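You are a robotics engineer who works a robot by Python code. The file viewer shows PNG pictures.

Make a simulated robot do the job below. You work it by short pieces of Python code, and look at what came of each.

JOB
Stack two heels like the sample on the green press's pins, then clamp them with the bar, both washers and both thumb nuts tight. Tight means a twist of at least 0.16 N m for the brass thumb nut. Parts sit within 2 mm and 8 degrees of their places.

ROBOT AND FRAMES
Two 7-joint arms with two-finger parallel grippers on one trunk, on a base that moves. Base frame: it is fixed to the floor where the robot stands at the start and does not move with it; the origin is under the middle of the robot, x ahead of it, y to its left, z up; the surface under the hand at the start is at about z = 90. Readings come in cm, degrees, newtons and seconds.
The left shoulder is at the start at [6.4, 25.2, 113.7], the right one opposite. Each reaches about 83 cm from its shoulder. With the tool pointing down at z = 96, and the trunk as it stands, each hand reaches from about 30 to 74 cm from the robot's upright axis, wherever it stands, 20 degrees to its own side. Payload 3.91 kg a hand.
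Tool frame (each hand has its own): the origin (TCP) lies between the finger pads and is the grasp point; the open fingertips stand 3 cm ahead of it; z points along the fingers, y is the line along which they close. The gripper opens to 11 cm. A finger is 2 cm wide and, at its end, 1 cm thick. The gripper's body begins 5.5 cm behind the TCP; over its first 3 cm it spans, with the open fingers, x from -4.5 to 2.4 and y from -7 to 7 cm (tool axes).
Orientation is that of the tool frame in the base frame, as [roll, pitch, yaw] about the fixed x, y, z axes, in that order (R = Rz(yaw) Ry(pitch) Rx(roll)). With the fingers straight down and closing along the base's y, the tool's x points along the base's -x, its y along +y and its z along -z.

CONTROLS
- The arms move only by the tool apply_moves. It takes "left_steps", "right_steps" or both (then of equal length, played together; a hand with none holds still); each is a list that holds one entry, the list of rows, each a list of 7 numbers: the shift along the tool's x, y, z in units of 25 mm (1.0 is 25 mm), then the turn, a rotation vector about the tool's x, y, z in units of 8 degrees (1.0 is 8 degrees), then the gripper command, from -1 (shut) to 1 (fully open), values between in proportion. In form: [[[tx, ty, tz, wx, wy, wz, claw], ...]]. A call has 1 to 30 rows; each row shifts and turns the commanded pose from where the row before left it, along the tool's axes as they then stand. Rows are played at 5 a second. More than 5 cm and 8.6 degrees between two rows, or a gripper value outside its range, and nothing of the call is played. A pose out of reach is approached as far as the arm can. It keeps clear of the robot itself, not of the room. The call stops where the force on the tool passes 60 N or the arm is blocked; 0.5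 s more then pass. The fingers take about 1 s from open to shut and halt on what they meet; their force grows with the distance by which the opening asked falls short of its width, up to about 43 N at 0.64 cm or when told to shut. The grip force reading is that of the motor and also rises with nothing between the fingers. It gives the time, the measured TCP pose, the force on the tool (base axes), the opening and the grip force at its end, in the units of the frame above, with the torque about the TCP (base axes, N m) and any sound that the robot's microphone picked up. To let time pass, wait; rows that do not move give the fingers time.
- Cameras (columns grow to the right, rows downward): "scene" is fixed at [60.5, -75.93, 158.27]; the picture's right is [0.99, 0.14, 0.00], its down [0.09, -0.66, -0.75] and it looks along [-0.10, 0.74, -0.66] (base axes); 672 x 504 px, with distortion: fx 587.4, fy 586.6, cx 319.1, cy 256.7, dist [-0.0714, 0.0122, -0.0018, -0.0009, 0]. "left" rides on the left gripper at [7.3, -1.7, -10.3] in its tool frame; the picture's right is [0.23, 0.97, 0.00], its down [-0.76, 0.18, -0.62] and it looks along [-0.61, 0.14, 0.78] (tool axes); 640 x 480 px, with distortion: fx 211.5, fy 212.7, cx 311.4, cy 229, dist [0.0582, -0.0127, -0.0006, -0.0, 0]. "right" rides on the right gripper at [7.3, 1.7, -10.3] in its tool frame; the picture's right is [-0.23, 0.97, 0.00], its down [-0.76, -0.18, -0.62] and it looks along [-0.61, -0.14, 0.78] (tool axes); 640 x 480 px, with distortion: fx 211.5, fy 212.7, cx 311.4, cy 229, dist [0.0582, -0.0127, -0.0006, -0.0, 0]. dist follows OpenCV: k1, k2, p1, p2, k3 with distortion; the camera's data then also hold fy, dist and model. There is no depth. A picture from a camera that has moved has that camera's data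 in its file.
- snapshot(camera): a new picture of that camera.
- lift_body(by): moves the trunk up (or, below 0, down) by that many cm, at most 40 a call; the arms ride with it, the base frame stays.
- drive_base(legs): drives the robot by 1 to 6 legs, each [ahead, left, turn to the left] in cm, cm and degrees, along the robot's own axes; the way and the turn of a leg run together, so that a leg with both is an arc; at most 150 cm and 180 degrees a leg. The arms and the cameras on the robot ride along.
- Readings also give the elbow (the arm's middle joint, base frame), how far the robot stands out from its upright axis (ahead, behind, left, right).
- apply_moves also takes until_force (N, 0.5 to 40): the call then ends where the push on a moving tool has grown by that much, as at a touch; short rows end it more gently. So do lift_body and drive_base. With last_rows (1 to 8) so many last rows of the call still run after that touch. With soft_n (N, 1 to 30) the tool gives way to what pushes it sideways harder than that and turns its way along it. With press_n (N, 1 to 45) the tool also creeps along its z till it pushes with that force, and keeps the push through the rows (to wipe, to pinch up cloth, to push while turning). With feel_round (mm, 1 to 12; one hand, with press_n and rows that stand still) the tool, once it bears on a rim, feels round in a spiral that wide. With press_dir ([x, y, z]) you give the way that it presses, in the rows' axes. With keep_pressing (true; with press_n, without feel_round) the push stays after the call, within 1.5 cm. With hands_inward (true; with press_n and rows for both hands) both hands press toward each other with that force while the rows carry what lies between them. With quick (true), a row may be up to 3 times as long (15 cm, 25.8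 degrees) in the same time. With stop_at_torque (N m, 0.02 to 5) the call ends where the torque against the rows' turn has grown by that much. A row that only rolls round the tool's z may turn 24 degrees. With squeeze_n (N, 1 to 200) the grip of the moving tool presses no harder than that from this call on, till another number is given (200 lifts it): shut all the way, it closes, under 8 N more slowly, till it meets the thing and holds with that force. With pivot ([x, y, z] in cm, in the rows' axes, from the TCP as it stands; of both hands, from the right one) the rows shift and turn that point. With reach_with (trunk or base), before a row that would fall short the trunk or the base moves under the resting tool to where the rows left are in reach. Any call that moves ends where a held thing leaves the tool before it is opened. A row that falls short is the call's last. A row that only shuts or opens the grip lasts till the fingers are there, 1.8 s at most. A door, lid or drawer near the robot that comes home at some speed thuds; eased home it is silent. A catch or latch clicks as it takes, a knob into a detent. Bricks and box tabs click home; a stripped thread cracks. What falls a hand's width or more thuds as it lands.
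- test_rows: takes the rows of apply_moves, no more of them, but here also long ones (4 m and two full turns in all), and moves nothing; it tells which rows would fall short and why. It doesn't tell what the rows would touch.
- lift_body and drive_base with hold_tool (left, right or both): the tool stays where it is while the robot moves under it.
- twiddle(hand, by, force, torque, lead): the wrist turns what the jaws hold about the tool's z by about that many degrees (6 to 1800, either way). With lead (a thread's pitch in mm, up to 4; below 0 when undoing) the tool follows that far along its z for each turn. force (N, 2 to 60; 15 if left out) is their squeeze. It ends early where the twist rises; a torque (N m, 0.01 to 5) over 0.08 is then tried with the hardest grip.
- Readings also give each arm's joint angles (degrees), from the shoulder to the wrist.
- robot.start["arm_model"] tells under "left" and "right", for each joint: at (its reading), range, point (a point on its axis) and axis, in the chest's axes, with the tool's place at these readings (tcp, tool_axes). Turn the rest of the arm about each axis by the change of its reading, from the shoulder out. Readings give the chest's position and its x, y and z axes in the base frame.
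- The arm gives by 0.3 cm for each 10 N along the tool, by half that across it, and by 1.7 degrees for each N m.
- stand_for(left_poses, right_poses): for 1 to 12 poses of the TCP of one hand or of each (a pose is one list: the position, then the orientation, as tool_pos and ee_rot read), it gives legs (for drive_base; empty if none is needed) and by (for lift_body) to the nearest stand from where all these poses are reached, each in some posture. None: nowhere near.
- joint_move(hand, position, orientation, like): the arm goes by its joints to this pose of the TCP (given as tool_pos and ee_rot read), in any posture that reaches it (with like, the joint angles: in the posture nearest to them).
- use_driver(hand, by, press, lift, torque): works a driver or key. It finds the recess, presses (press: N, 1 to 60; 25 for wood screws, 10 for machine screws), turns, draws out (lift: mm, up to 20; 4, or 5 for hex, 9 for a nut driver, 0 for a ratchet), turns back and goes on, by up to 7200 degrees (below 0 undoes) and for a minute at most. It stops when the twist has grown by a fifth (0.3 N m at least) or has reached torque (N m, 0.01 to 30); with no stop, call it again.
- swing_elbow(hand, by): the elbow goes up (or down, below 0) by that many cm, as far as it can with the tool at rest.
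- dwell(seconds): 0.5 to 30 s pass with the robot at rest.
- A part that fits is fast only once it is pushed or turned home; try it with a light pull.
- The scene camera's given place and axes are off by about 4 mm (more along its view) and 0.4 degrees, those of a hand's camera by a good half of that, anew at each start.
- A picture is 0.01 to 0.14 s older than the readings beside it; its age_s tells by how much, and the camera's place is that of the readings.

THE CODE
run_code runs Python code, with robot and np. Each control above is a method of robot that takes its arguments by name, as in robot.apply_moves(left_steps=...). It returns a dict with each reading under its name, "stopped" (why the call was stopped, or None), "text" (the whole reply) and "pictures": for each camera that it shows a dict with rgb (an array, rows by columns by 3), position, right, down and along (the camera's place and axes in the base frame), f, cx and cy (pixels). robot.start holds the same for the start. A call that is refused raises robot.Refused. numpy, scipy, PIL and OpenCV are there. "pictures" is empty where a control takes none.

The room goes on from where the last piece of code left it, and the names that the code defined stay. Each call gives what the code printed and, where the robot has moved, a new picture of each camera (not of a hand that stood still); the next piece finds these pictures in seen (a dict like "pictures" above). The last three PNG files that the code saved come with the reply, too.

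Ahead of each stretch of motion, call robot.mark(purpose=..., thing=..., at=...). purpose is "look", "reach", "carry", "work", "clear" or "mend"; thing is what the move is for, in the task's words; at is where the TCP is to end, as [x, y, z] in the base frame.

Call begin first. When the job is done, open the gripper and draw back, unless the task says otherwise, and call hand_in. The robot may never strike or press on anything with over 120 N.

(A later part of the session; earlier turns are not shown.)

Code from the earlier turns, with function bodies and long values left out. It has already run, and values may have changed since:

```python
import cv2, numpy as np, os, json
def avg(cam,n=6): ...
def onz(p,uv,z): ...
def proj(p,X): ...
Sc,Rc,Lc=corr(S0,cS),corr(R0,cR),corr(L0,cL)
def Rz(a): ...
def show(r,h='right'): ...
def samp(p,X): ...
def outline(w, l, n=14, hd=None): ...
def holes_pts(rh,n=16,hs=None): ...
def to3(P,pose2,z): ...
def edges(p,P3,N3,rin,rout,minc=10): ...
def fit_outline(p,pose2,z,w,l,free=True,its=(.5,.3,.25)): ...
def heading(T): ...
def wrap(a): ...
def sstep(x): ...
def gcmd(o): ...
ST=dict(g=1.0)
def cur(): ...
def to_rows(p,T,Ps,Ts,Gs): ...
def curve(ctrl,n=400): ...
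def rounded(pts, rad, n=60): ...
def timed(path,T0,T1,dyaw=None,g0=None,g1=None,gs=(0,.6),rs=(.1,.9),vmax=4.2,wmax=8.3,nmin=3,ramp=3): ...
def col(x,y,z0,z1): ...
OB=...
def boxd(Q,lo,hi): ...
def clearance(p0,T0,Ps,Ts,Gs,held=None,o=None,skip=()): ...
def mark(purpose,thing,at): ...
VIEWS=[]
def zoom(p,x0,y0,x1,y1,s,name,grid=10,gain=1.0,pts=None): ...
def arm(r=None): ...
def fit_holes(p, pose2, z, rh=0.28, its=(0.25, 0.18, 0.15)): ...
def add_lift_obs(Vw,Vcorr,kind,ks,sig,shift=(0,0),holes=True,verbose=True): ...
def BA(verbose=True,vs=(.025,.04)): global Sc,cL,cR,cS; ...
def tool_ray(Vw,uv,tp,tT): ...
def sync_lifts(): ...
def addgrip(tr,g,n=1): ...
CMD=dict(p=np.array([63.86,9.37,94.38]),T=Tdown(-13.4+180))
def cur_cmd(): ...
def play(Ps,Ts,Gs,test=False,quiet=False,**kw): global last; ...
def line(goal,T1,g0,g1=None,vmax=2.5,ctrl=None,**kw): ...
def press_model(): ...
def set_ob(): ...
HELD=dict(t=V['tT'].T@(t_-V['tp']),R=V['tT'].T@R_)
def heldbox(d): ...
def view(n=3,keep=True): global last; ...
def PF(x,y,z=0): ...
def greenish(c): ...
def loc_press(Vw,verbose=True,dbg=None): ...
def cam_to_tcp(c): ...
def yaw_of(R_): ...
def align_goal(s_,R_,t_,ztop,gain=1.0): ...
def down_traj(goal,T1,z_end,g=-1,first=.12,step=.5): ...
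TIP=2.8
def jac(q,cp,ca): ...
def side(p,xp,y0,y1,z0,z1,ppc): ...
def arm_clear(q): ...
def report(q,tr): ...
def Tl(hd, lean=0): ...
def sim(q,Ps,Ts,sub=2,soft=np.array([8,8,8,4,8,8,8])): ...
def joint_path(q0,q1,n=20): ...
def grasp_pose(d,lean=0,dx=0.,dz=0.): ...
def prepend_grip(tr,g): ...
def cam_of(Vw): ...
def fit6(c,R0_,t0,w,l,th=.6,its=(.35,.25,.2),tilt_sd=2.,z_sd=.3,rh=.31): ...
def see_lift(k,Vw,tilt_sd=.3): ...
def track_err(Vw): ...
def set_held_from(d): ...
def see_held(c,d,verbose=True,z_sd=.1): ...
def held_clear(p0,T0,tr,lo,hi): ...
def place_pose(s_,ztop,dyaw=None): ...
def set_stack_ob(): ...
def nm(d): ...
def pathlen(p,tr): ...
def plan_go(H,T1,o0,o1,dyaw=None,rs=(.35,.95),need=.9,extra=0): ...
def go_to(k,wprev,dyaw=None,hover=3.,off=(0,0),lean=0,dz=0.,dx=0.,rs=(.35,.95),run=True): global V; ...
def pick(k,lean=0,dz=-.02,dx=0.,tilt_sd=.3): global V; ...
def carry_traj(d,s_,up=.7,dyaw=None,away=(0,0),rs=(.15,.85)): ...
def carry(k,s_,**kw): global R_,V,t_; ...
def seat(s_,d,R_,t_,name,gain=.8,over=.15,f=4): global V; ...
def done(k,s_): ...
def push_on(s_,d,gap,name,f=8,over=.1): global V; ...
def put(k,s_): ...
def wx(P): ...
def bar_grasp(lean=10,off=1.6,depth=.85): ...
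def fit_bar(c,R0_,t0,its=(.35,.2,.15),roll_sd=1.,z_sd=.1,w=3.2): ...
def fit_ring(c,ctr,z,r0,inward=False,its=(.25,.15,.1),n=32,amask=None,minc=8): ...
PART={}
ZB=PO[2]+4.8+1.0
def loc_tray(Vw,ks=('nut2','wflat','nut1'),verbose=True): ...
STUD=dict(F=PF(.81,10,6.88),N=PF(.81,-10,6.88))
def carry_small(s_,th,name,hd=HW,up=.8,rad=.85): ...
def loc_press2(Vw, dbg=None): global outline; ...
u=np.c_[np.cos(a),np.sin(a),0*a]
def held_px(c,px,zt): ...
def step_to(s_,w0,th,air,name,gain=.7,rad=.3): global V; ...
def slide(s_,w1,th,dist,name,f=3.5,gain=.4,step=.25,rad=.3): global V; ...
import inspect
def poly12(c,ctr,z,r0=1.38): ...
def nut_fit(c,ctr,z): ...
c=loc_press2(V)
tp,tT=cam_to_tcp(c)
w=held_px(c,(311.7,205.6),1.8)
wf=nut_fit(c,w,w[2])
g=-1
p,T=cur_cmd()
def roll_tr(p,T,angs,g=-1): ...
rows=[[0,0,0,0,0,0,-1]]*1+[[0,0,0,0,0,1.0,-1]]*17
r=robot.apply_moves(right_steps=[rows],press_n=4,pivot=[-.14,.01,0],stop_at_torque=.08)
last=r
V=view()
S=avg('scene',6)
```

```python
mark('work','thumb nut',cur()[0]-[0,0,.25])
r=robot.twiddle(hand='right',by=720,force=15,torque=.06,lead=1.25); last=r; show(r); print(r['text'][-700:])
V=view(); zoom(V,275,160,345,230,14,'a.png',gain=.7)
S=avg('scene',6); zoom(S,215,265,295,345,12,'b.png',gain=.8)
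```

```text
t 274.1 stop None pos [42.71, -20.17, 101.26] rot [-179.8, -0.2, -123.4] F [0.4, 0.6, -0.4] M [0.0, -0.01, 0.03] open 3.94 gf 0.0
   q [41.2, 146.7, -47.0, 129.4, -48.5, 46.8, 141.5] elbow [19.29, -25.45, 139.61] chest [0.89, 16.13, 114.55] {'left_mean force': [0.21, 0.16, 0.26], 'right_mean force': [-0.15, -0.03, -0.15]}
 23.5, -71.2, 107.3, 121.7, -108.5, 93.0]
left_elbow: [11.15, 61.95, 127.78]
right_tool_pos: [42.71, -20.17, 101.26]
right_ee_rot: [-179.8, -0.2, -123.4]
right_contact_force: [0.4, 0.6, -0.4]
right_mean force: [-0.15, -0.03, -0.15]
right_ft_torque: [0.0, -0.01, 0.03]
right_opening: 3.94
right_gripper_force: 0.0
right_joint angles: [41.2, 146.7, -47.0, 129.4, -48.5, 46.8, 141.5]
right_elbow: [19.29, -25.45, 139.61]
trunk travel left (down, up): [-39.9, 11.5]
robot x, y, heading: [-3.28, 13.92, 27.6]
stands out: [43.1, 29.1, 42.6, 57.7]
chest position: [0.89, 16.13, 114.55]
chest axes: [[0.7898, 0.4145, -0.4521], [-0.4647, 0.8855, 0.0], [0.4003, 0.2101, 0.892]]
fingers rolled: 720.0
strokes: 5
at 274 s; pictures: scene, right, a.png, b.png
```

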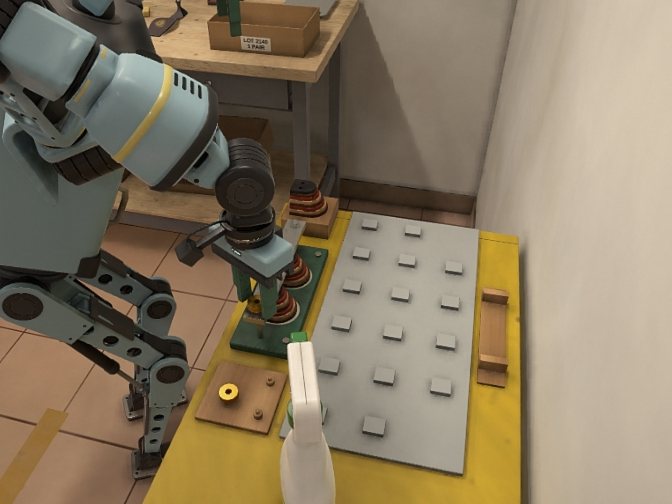

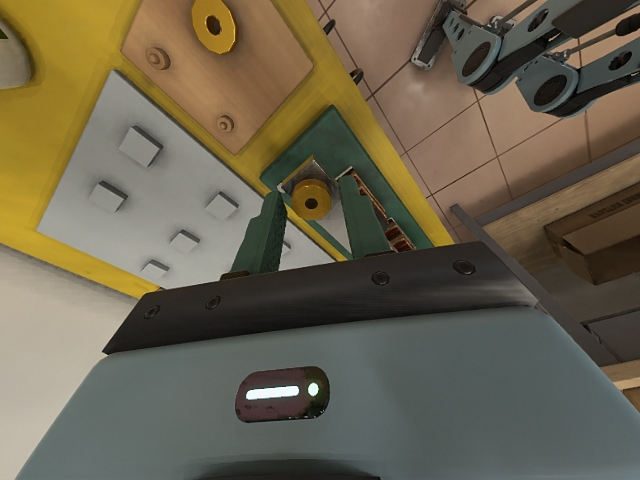

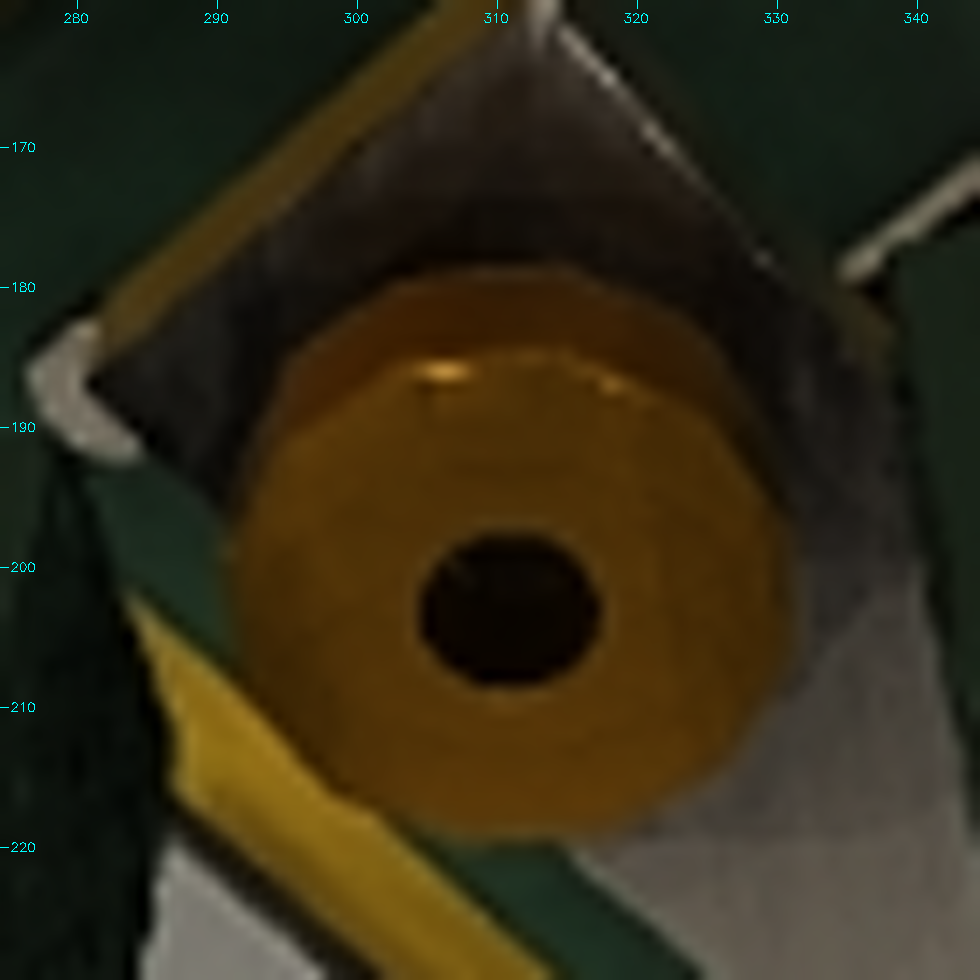

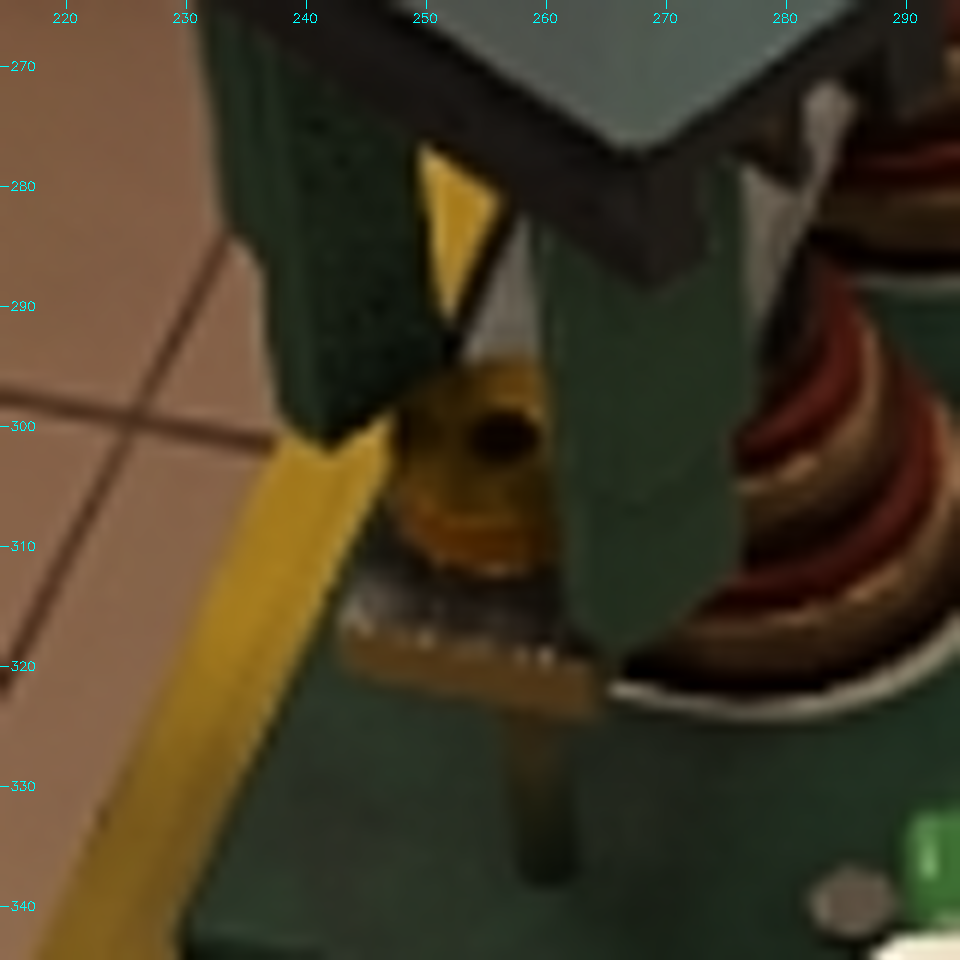

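```python
import time; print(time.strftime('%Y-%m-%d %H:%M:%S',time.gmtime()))
S_a=S
mark('work','thumb nut',cur()[0]-[0,0,.38])
r=robot.twiddle(hand='right',by=1500,force=15,torque=.06,lead=1.25); last=r; show(r); print(r['text'][-400:])
V=view(); zoom(V,275,160,345,230,14,'a.png',gain=.7)
S=avg('scene',6); zoom(S,215,265,295,345,12,'b.png',gain=.8)
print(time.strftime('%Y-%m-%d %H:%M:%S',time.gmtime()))
```

```text
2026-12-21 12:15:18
t 329.1 stop the twist at the wrist rose to the torque asked for pos [42.88, -20.2, 101.22] rot [-180.0, 0.2, -11.1] F [0.4, -0.3, 0.0] M [0.01, 0.01, 0.0] open 3.96 gf 0.0
   q [59.0, 133.7, -48.0, 129.0, -63.8, 63.6, 42.3] elbow [17.34, -32.65, 132.96] chest [0.89, 16.13, 114.55] {'left_mean force': [0.2, 0.02, 0.28], 'right_mean force': [-0.04, 0.16, 0.43]}
 -63.8, 63.6, 42.3]
right_elbow: [17.34, -32.65, 132.96]
trunk travel left (down, up): [-39.9, 11.5]
robot x, y, heading: [-3.28, 13.92, 27.6]
stands out: [43.1, 29.1, 42.6, 60.2]
chest position: [0.89, 16.13, 114.55]
chest axes: [[0.7898, 0.4145, -0.4521], [-0.4647, 0.8855, 0.0], [0.4003, 0.2101, 0.892]]
fingers rolled: 655.0
strokes: 6
stopped: the twist at the wrist rose to the torque asked for
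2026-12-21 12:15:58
at 329 s; pictures: scene, right, a.png, b.png
```

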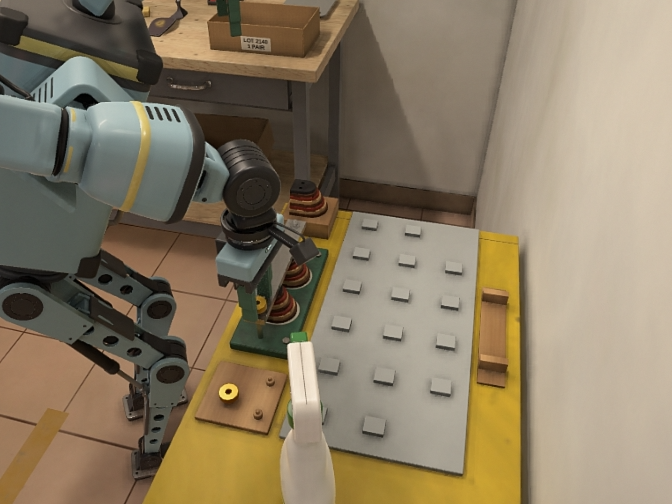

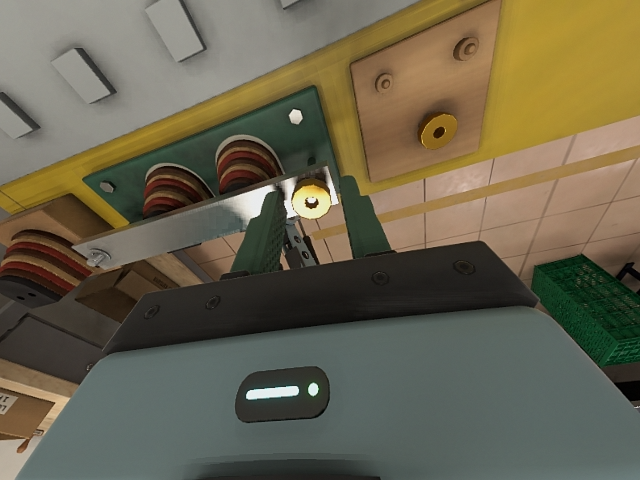

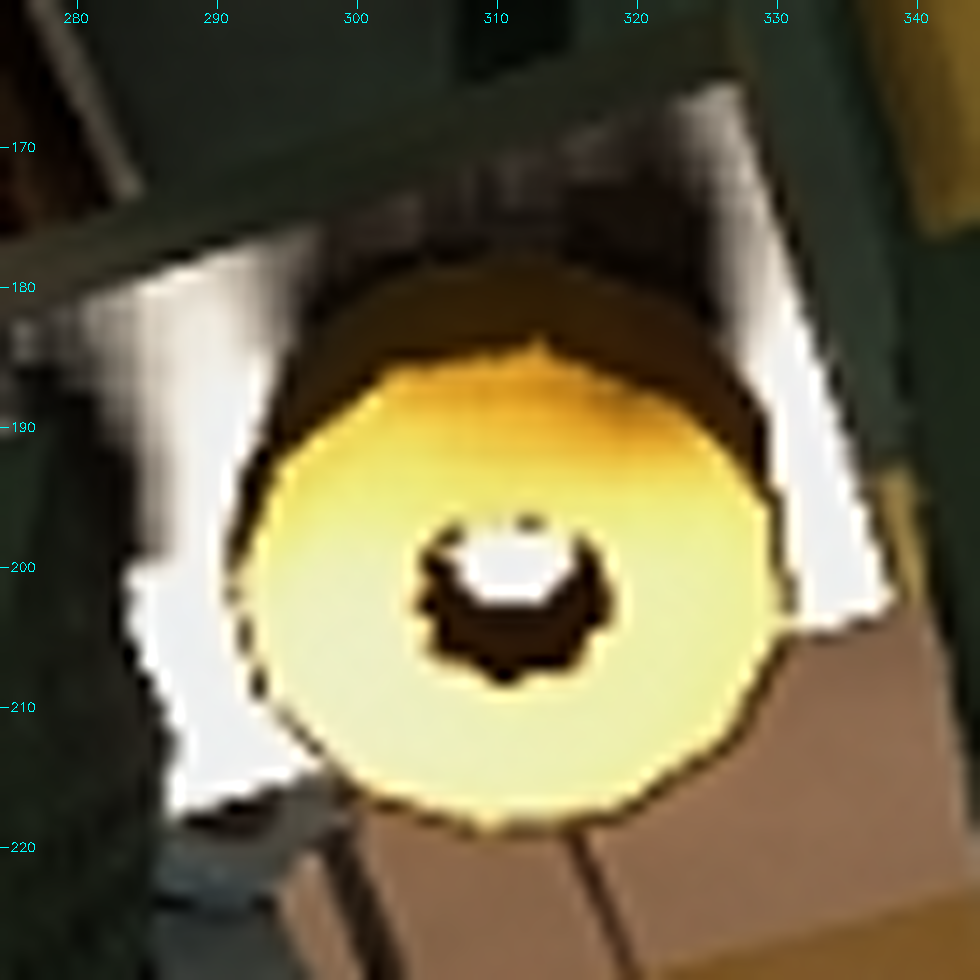

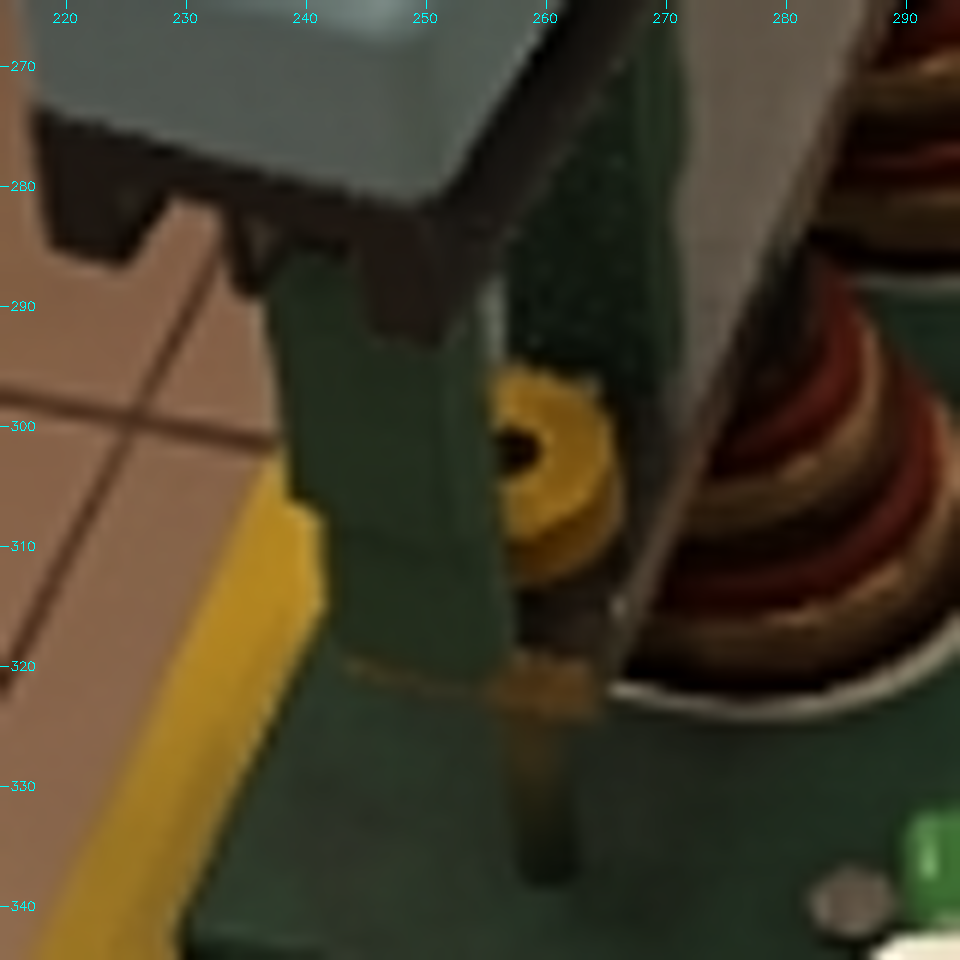

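```python
c=loc_press2(V); tp,tT=cam_to_tcp(c); print(tp,'stud in tool',tT.T@(STUD['N']-tp))
for z in (98.9,99.0,99.1,99.2,99.3,99.4):
    wf=nut_fit(c,STUD['N'],z); print(z,np.round(wf[0]-STUD['N'],3),wf[1:])
zoom(V,285,170,340,225,18,'a.png',gain=.7,pts=proj(c,np.r_[STUD['N']+u*.3,STUD['N']+u*.44+[0,0,.5]]))
zoom(V,65,225,135,285,14,'b.png',gain=.9,pts=proj(c,np.r_[STUD['F']+u*.3,np.r_[STUD['F'][:2],ZB+.16]+u*.8]))
zoom(S,225,200,335,345,7,'c.png',gain=.9)
```

```text
press fit [-0.025 -0.032  0.099  0.035  0.095  0.102] edges 76 med 0.008 screws [ 0.15 -0.2   0.03 -0.01]
[ 42.7553251  -20.1798511  101.20205305] stud in tool [-0.02667694  0.00312913  2.60224296]
98.9 [-0.109  0.051  0.3  ] (np.float64(14.766107570867394), np.float64(1.3242534590339867))
99.0 [-0.066  0.037  0.4  ] (np.float64(14.069627495007056), np.float64(1.3074859496895772))
99.1 [-0.02   0.018  0.5  ] (np.float64(14.848622133305314), np.float64(1.2917110279407924))
99.2 [ 0.03  -0.005  0.6  ] (np.float64(15.209264740710099), np.float64(1.2843288452879997))
99.3 [ 0.067 -0.018  0.7  ] (np.float64(15.17628050731805), np.float64(1.2868571308041743))
99.4 [ 0.076 -0.041  0.8  ] (np.float64(14.333937950069693), np.float64(1.3111372827476018))
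at 329 s; pictures: a.png, b.png, c.png
```

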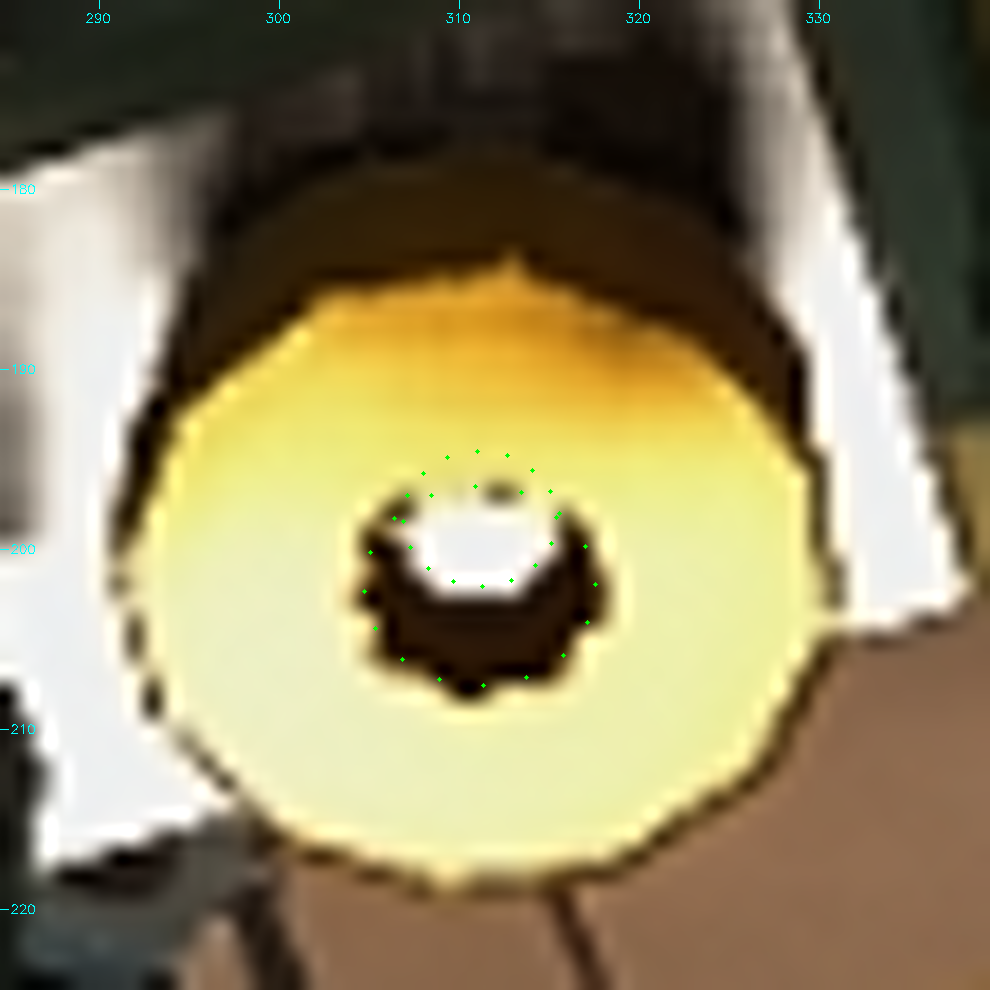

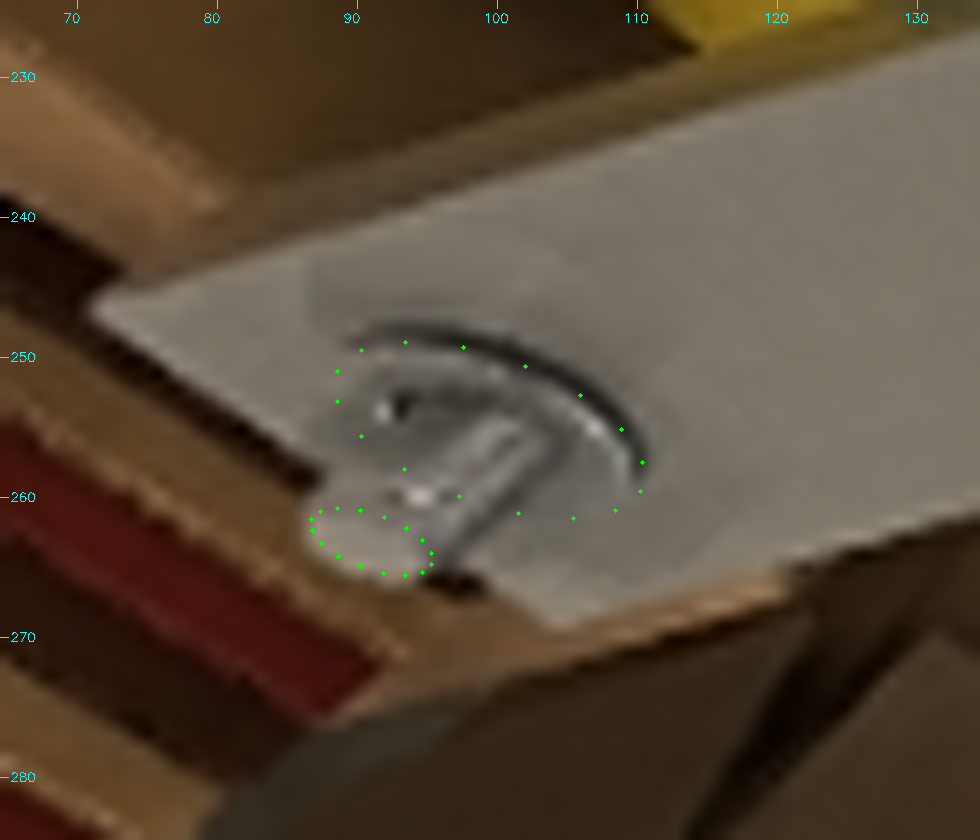

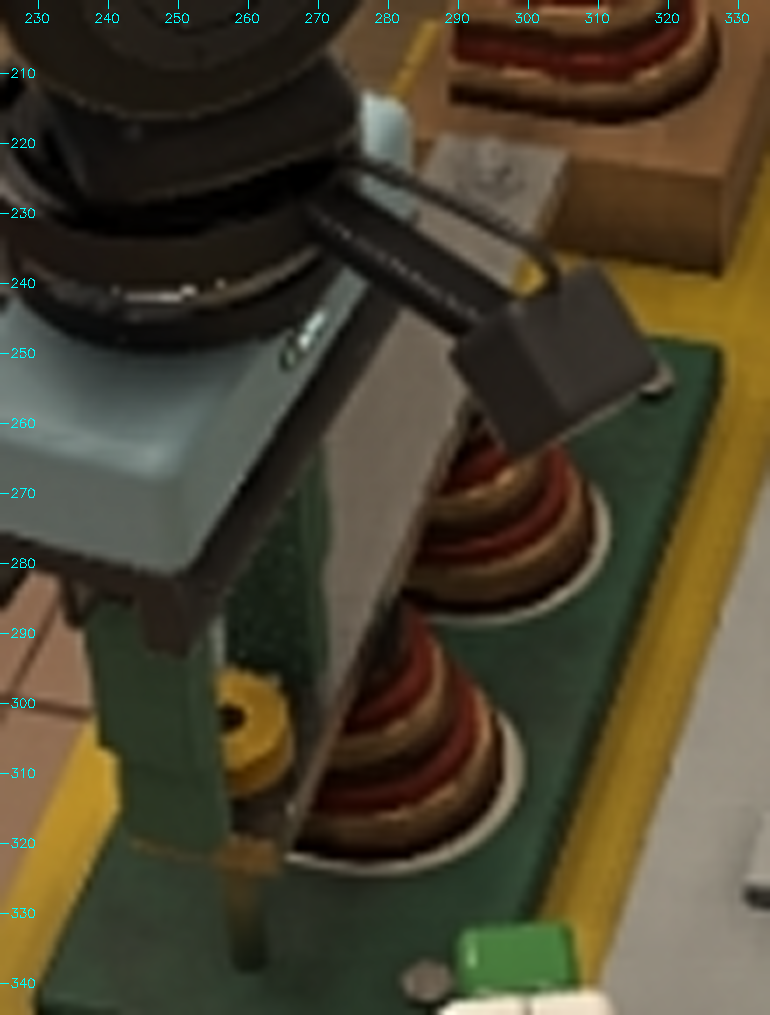

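```python
for v in (V,VIEWS[-4],VIEWS[-6]):
    cc=loc_press2(v); print(v['tp'],nut_fit(cc,PART['nut1'],92.3))
OB['nutN']=(np.r_[STUD['N'][:2],99.13]+u*1.36,0.)
OBn1=OB.pop('nut1')
pm,Tm=cur(); CMD['p']=pm.copy(); CMD['T']=Tm.copy(); ST['g']=gcmd(3.96); print(pm,Tm)
zoom(V,405,100,470,165,14,'a.png',gain=.7)
```

```text
press fit [-0.025 -0.032  0.099  0.035  0.095  0.102] edges 76 med 0.008 screws [ 0.15 -0.2   0.03 -0.01]
[ 42.88 -20.2  101.22] (array([ 40.64850368, -30.94629341,  92.3       ]), np.float64(28.918370873959187), np.float64(1.293938485032529))
press fit [-0.007  0.019 -0.024 -0.013  0.079  0.082] edges 79 med 0.006 screws [ 0.18 -0.08  0.04  0.03]
[ 42.91 -20.   101.61] (array([ 40.60958533, -30.90211708,  92.3       ]), np.float64(28.23712567373502), np.float64(1.3251170579262819))
press fit [-0.111  0.01  -0.016 -0.009  0.083  0.033] edges 76 med 0.004 screws [ 0.17 -0.05  0.09 -0.05]
[ 42.51 -20.26 102.42] (array([ 40.64269844, -30.89725532,  92.3       ]), np.float64(27.98863981953234), np.float64(1.310847831227373))
[ 42.88 -20.2  101.22] [[ 9.81286686e-01 -1.92521967e-01 -3.42535063e-03]
 [-1.92520794e-01 -9.81292664e-01  6.72027075e-04]
 [-3.49065142e-03 -1.22406425e-16 -9.99993908e-01]]
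at 329 s; pictures: a.png
```

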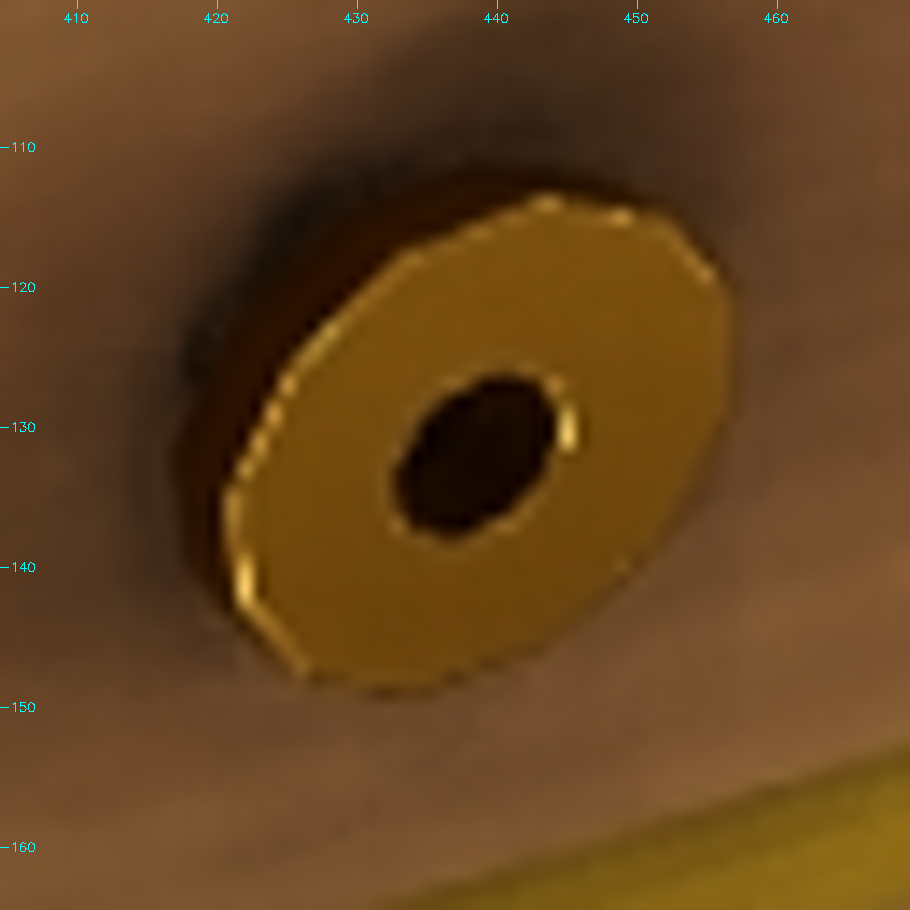

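```python
HN1=11.
H=np.r_[PART['nut1'][:2],92.3+TIP+.6]+[.22,-.1,0]
tr,cl=plan_go(H,Tl(HN1),3.96,3.7,rs=(.25,.9))
t=play(*tr,test=True); rep=report(last['right_joint angles'],tr)[0]; print(len(tr[0]),cl,t,rep); print(np.round(tr[0],2))
assert t=='every row is in reach' and float(rep.split()[1])>3
mark('reach','thumb nut',H); r=play(*tr)
V=view(); c=loc_tray(V,('nut1',)); tp,tT=cam_to_tcp(c); print(tp, tT.T@(PART['nut1']-tp))
zoom(V,250,130,380,240,8,'a.png',gain=.7); zoom(V,60,170,200,290,8,'b.png',gain=.8)
```

```text
7 {'studN': 1.3, 'pinsB': 3.1, 'stackB': 2.5, 'bar': 1.2, 'nutN': 0.6} every row is in reach bottle 9.0 sw 56 q [72, 134, -73, 121, -72, 60, 3] margin 10(j2)
[[ 42.85 -20.37 102.4 ]
 [ 42.47 -22.38 103.43]
 [ 41.84 -25.72 102.81]
 [ 41.31 -28.58 100.98]
 [ 40.98 -30.32  98.62]
 [ 40.87 -30.93  96.72]
 [ 40.85 -31.02  95.7 ]]
t 331.0 stop None pos [40.58, -31.05, 95.83] rot [-179.8, -0.1, 11.0] F [-0.6, -0.6, -0.3] M [-0.01, 0.01, -0.01] open 3.66 gf 0.0
   q [71.2, 134.3, -72.8, 120.9, -70.7, 60.1, 2.9] elbow [13.5, -34.72, 129.3] chest [0.88, 16.12, 114.55] {}
   meas-cmd [-0.27 -0.03  0.13] [ 0.22 -0.06  0.  ]
tray fit 2 [-0.05 -0.02  0.  ] [ 0.1 -0.2 -0.1  0.2]
[ 40.47550324 -30.98266476  95.80207263] [ 0.16824905 -0.02356557  3.50224204]
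at 331 s; pictures: scene, right, a.png, b.png
```

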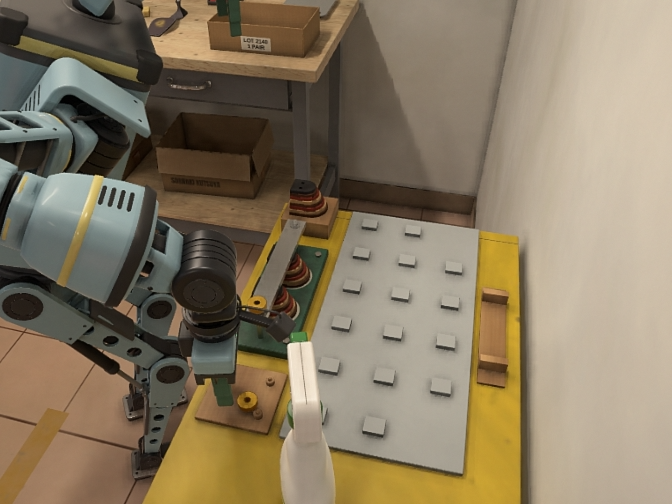

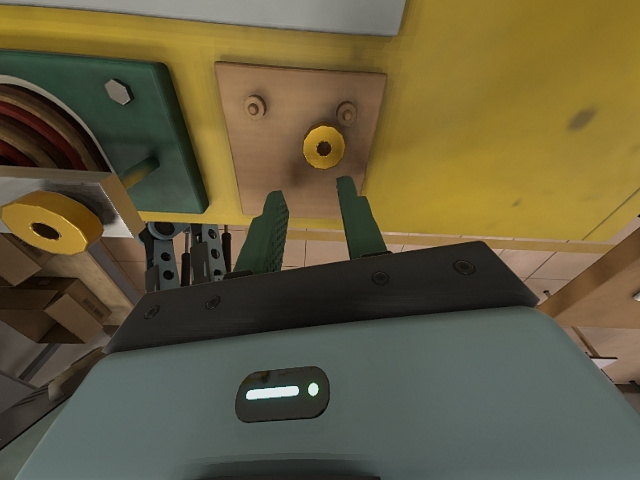

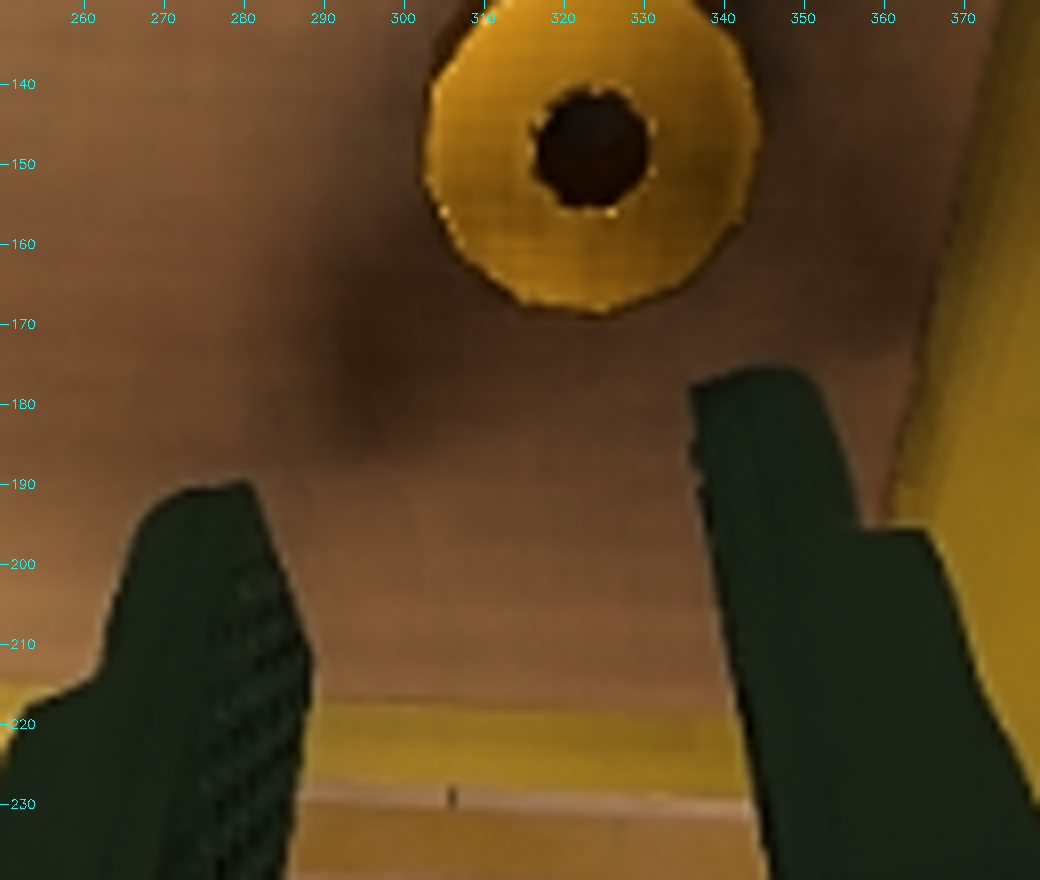

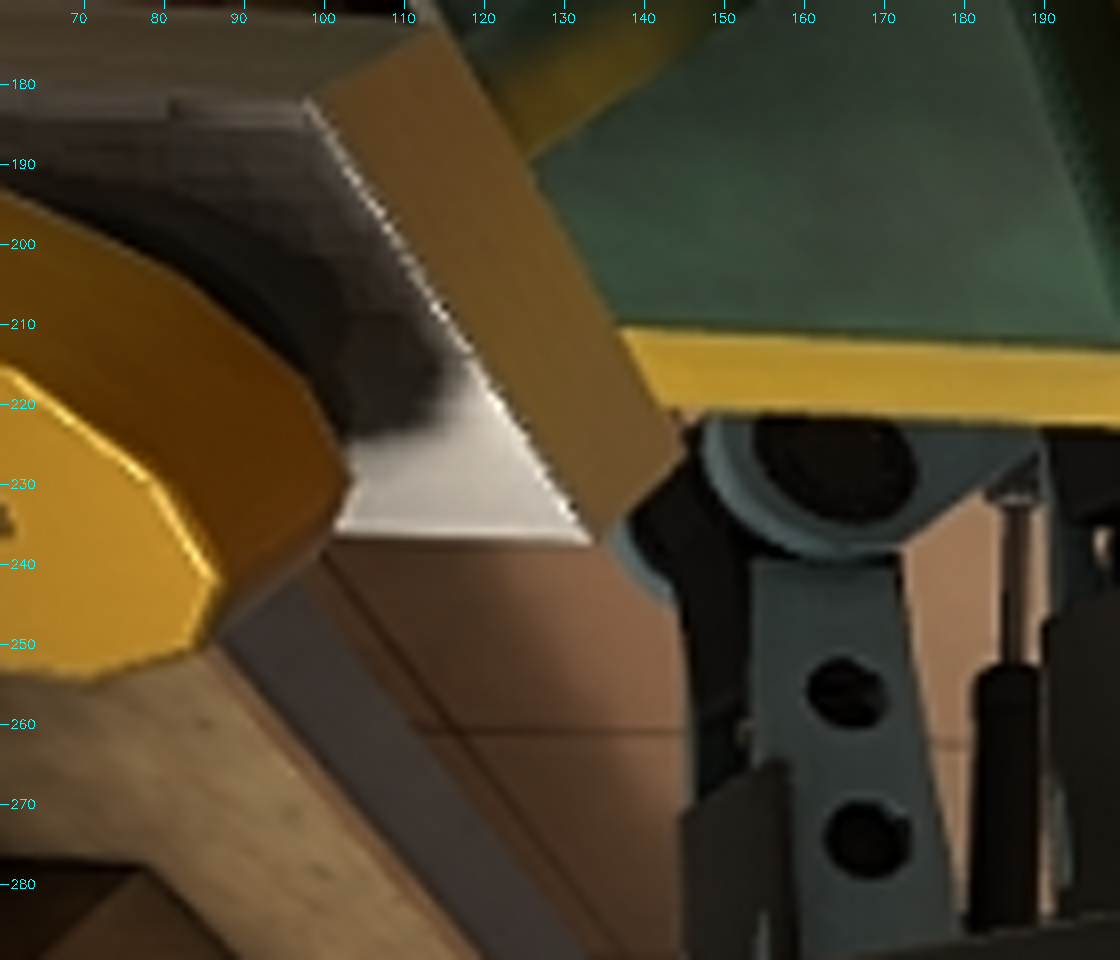

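```python
print(last['text'][-300:])
c=cam_of(V); S=avg('scene',6)
P=onz(c,(323.5,148),92.3); print(P); wf=nut_fit(c,np.ravel(P),92.3); print(wf, fit_ring(c,wf[0],92.3,.44,True)[:3])
print('pegs',onz(c,(255,107),91.9),onz(c,(347,114),91.9))
zoom(S,195,355,295,440,10,'a.png',gain=.8,pts=proj(Sc,np.r_[wf[0]+u*1.33]))
zoom(V,230,85,380,190,7,'b.png',gain=.7,pts=proj(c,np.r_[wf[0]+u*1.33]))
zoom(V,0,160,150,280,7,'c.png',gain=.6)
```

```text
s allow a turn about the tool's z of: [200.0, -180.0]
trunk travel left (down, up): [-39.9, 11.5]
robot x, y, heading: [-3.28, 13.92, 27.6]
stands out: [43.1, 29.1, 42.6, 66.2]
chest position: [0.88, 16.12, 114.55]
chest axes: [[0.7898, 0.4145, -0.452], [-0.4647, 0.8855, 0.0], [0.4003, 0.21, 0.892]]
[ 43.59946111 -31.86751909  92.3       ]
(array([ 43.57862163, -31.86162751,  92.3       ]), np.float64(19.8538418182744), np.float64(1.296335992380232)) (array([ 43.58826875, -31.84959159,  92.3       ]), np.float64(0.47360461727053116), np.float64(0.012676620253519344))
pegs [ 45.9056286  -27.88339145  91.9       ] [ 45.35485076 -33.28139238  91.9       ]
at 331 s; pictures: a.png, b.png, c.png
```

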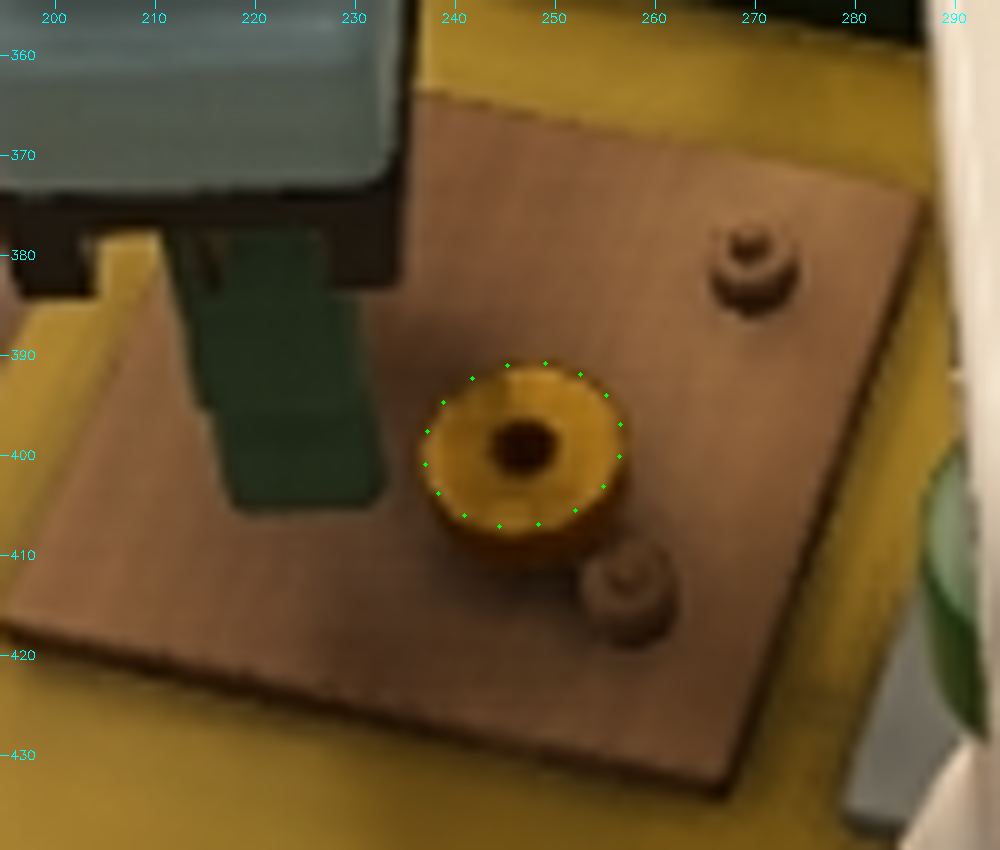

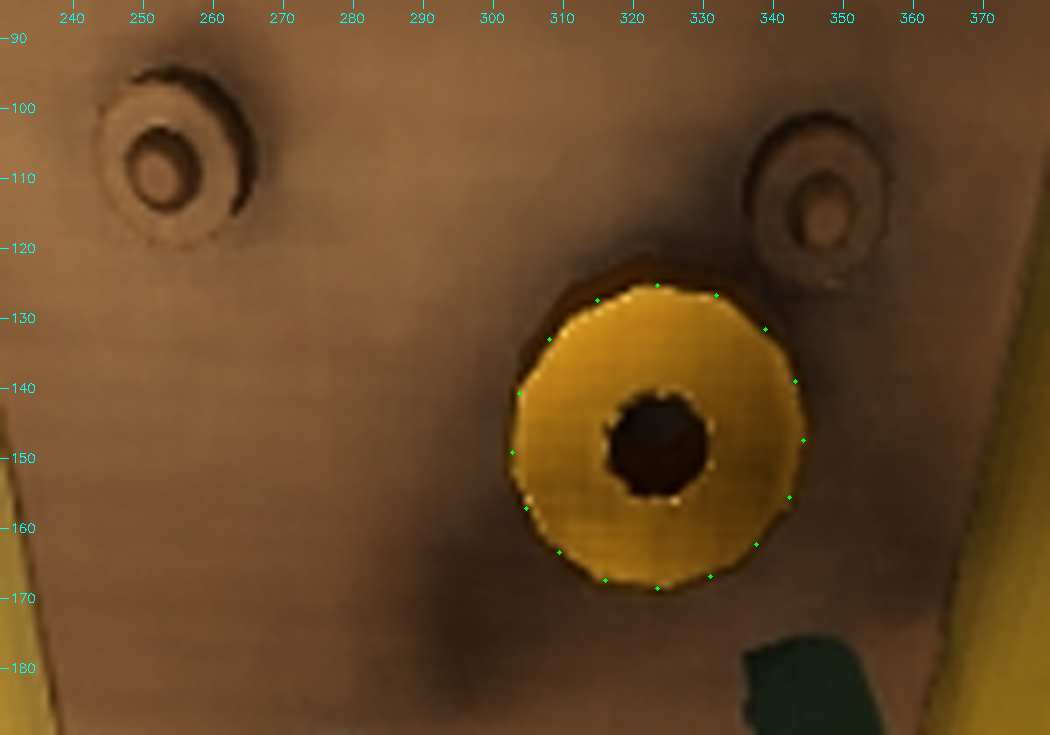

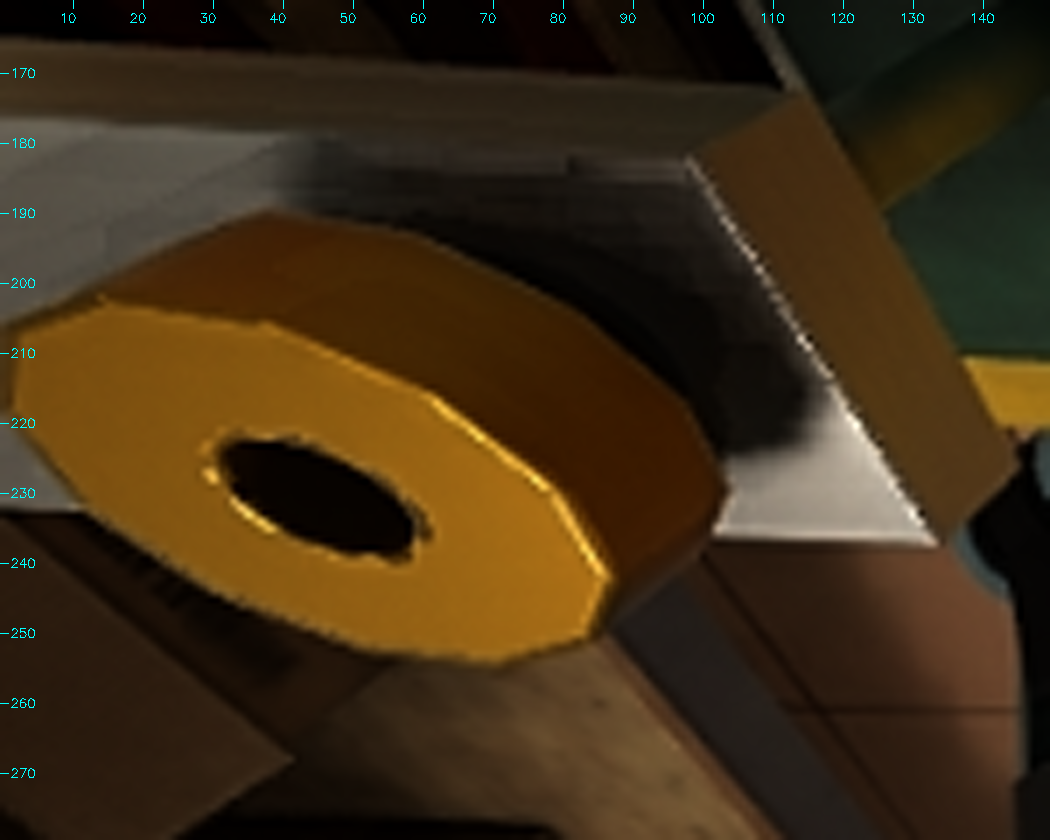

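```python
PART['nut1']=np.array([43.585,-31.855,92.3])
# peg 2 from two views
Vp=[v for v in VIEWS if abs(v['tp'][2]-94.12)<.05 and abs(v['tp'][0]-43.45)<.05][-1]
for z in(91.6,91.8,92.0,92.2): print(z,onz(c,(347.5,115),z),onz(Sc,(257,412),z))
OB['peg2']=(np.c_[np.full(12,45.3),np.full(12,-33.3),np.linspace(91,92.2,12)],.65)
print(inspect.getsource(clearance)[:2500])
p,T=cur_cmd()
for h in(3,-10,-18,-27,-35):
    T1=Tl(h); G=PART['nut1']+[0,0,1.8]
    cl=clearance(G+[0,0,1.7],T1,np.array([G+[0,0,1],G]),[T1,T1],np.array([gcmd(3.5),gcmd(2.6)]))
    tr=line(G+[0,0,1.7],T1,gcmd(3.6)); print(h,cl,report(last['right_joint angles'],tr)[0])
```

```text
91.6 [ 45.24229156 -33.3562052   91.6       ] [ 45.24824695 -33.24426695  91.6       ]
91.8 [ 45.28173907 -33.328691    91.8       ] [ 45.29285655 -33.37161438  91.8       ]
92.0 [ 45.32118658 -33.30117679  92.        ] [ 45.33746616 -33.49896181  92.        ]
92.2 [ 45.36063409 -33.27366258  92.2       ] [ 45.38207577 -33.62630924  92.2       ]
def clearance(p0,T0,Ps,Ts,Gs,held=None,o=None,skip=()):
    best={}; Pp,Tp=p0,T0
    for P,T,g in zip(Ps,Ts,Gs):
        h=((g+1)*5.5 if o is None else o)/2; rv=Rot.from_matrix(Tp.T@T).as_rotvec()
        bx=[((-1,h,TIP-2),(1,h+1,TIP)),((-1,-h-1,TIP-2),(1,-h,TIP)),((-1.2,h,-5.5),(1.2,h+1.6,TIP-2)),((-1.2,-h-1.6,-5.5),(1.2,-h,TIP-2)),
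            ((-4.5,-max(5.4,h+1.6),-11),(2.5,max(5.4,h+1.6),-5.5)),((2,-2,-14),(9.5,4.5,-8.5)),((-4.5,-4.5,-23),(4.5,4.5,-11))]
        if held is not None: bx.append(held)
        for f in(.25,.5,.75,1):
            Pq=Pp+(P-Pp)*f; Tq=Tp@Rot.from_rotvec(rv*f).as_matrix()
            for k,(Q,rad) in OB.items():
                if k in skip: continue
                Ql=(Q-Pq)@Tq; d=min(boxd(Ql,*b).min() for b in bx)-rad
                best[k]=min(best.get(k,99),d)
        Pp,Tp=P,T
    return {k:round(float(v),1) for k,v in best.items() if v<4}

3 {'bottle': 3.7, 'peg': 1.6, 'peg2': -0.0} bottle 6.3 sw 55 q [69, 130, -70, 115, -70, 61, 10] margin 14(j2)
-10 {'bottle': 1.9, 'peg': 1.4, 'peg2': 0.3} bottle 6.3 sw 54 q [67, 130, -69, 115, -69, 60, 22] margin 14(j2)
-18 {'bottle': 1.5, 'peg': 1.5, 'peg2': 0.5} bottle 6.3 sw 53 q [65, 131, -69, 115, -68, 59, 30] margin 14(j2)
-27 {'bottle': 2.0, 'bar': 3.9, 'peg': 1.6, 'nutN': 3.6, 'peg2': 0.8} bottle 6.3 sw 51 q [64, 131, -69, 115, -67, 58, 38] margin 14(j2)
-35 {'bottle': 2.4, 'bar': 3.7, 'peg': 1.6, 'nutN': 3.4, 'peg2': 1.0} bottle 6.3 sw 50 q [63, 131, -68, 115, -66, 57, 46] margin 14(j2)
at 331 s; pictures: none, as the robot has not moved
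```

```python
Q,rad=OB['bottle']; print(Q.shape,rad,Q.min(0),Q.max(0))
for h in(-10,-18,-27):
  for dz in(1.8,3.5):
    T1=Tl(h); G=PART['nut1']+[0,0,dz]; Ql=(Q-G)@T1; d=boxd(Ql,(2,-2,-14),(9.5,4.5,-8.5)); i=d.argmin(); print(h,dz,round(d[i]-rad,2),np.round(Q[i],1),np.round(Ql[i],1))
p,T=cur(); box=np.array([[x,y,z] for x in(2,9.5) for y in(-2,4.5) for z in(-14,-8.5)])
zoom(S,180,230,370,500,4,'a.png',gain=.8,pts=proj(Sc,np.r_[Q[::2],p+box@T.T]))
```

```text
(35, 3) 1.5 [ 53.3 -47.6  92. ] [ 54.5 -39.6 116. ]
-10 1.8 2.35 [ 53.5 -41.  110. ] [ 11.4   7.3 -15.9]
-10 3.5 1.85 [ 53.5 -41.  110. ] [ 11.4   7.3 -14.2]
-18 1.8 2.03 [ 53.5 -41.  110. ] [ 12.3   5.6 -15.9]
-18 3.5 1.49 [ 53.5 -41.  110. ] [ 12.3   5.6 -14.2]
-27 1.8 2.47 [ 53.5 -41.  110. ] [ 13.    3.6 -15.9]
-27 3.5 1.99 [ 53.5 -41.  110. ] [ 13.    3.6 -14.2]
at 331 s; pictures: a.png
```

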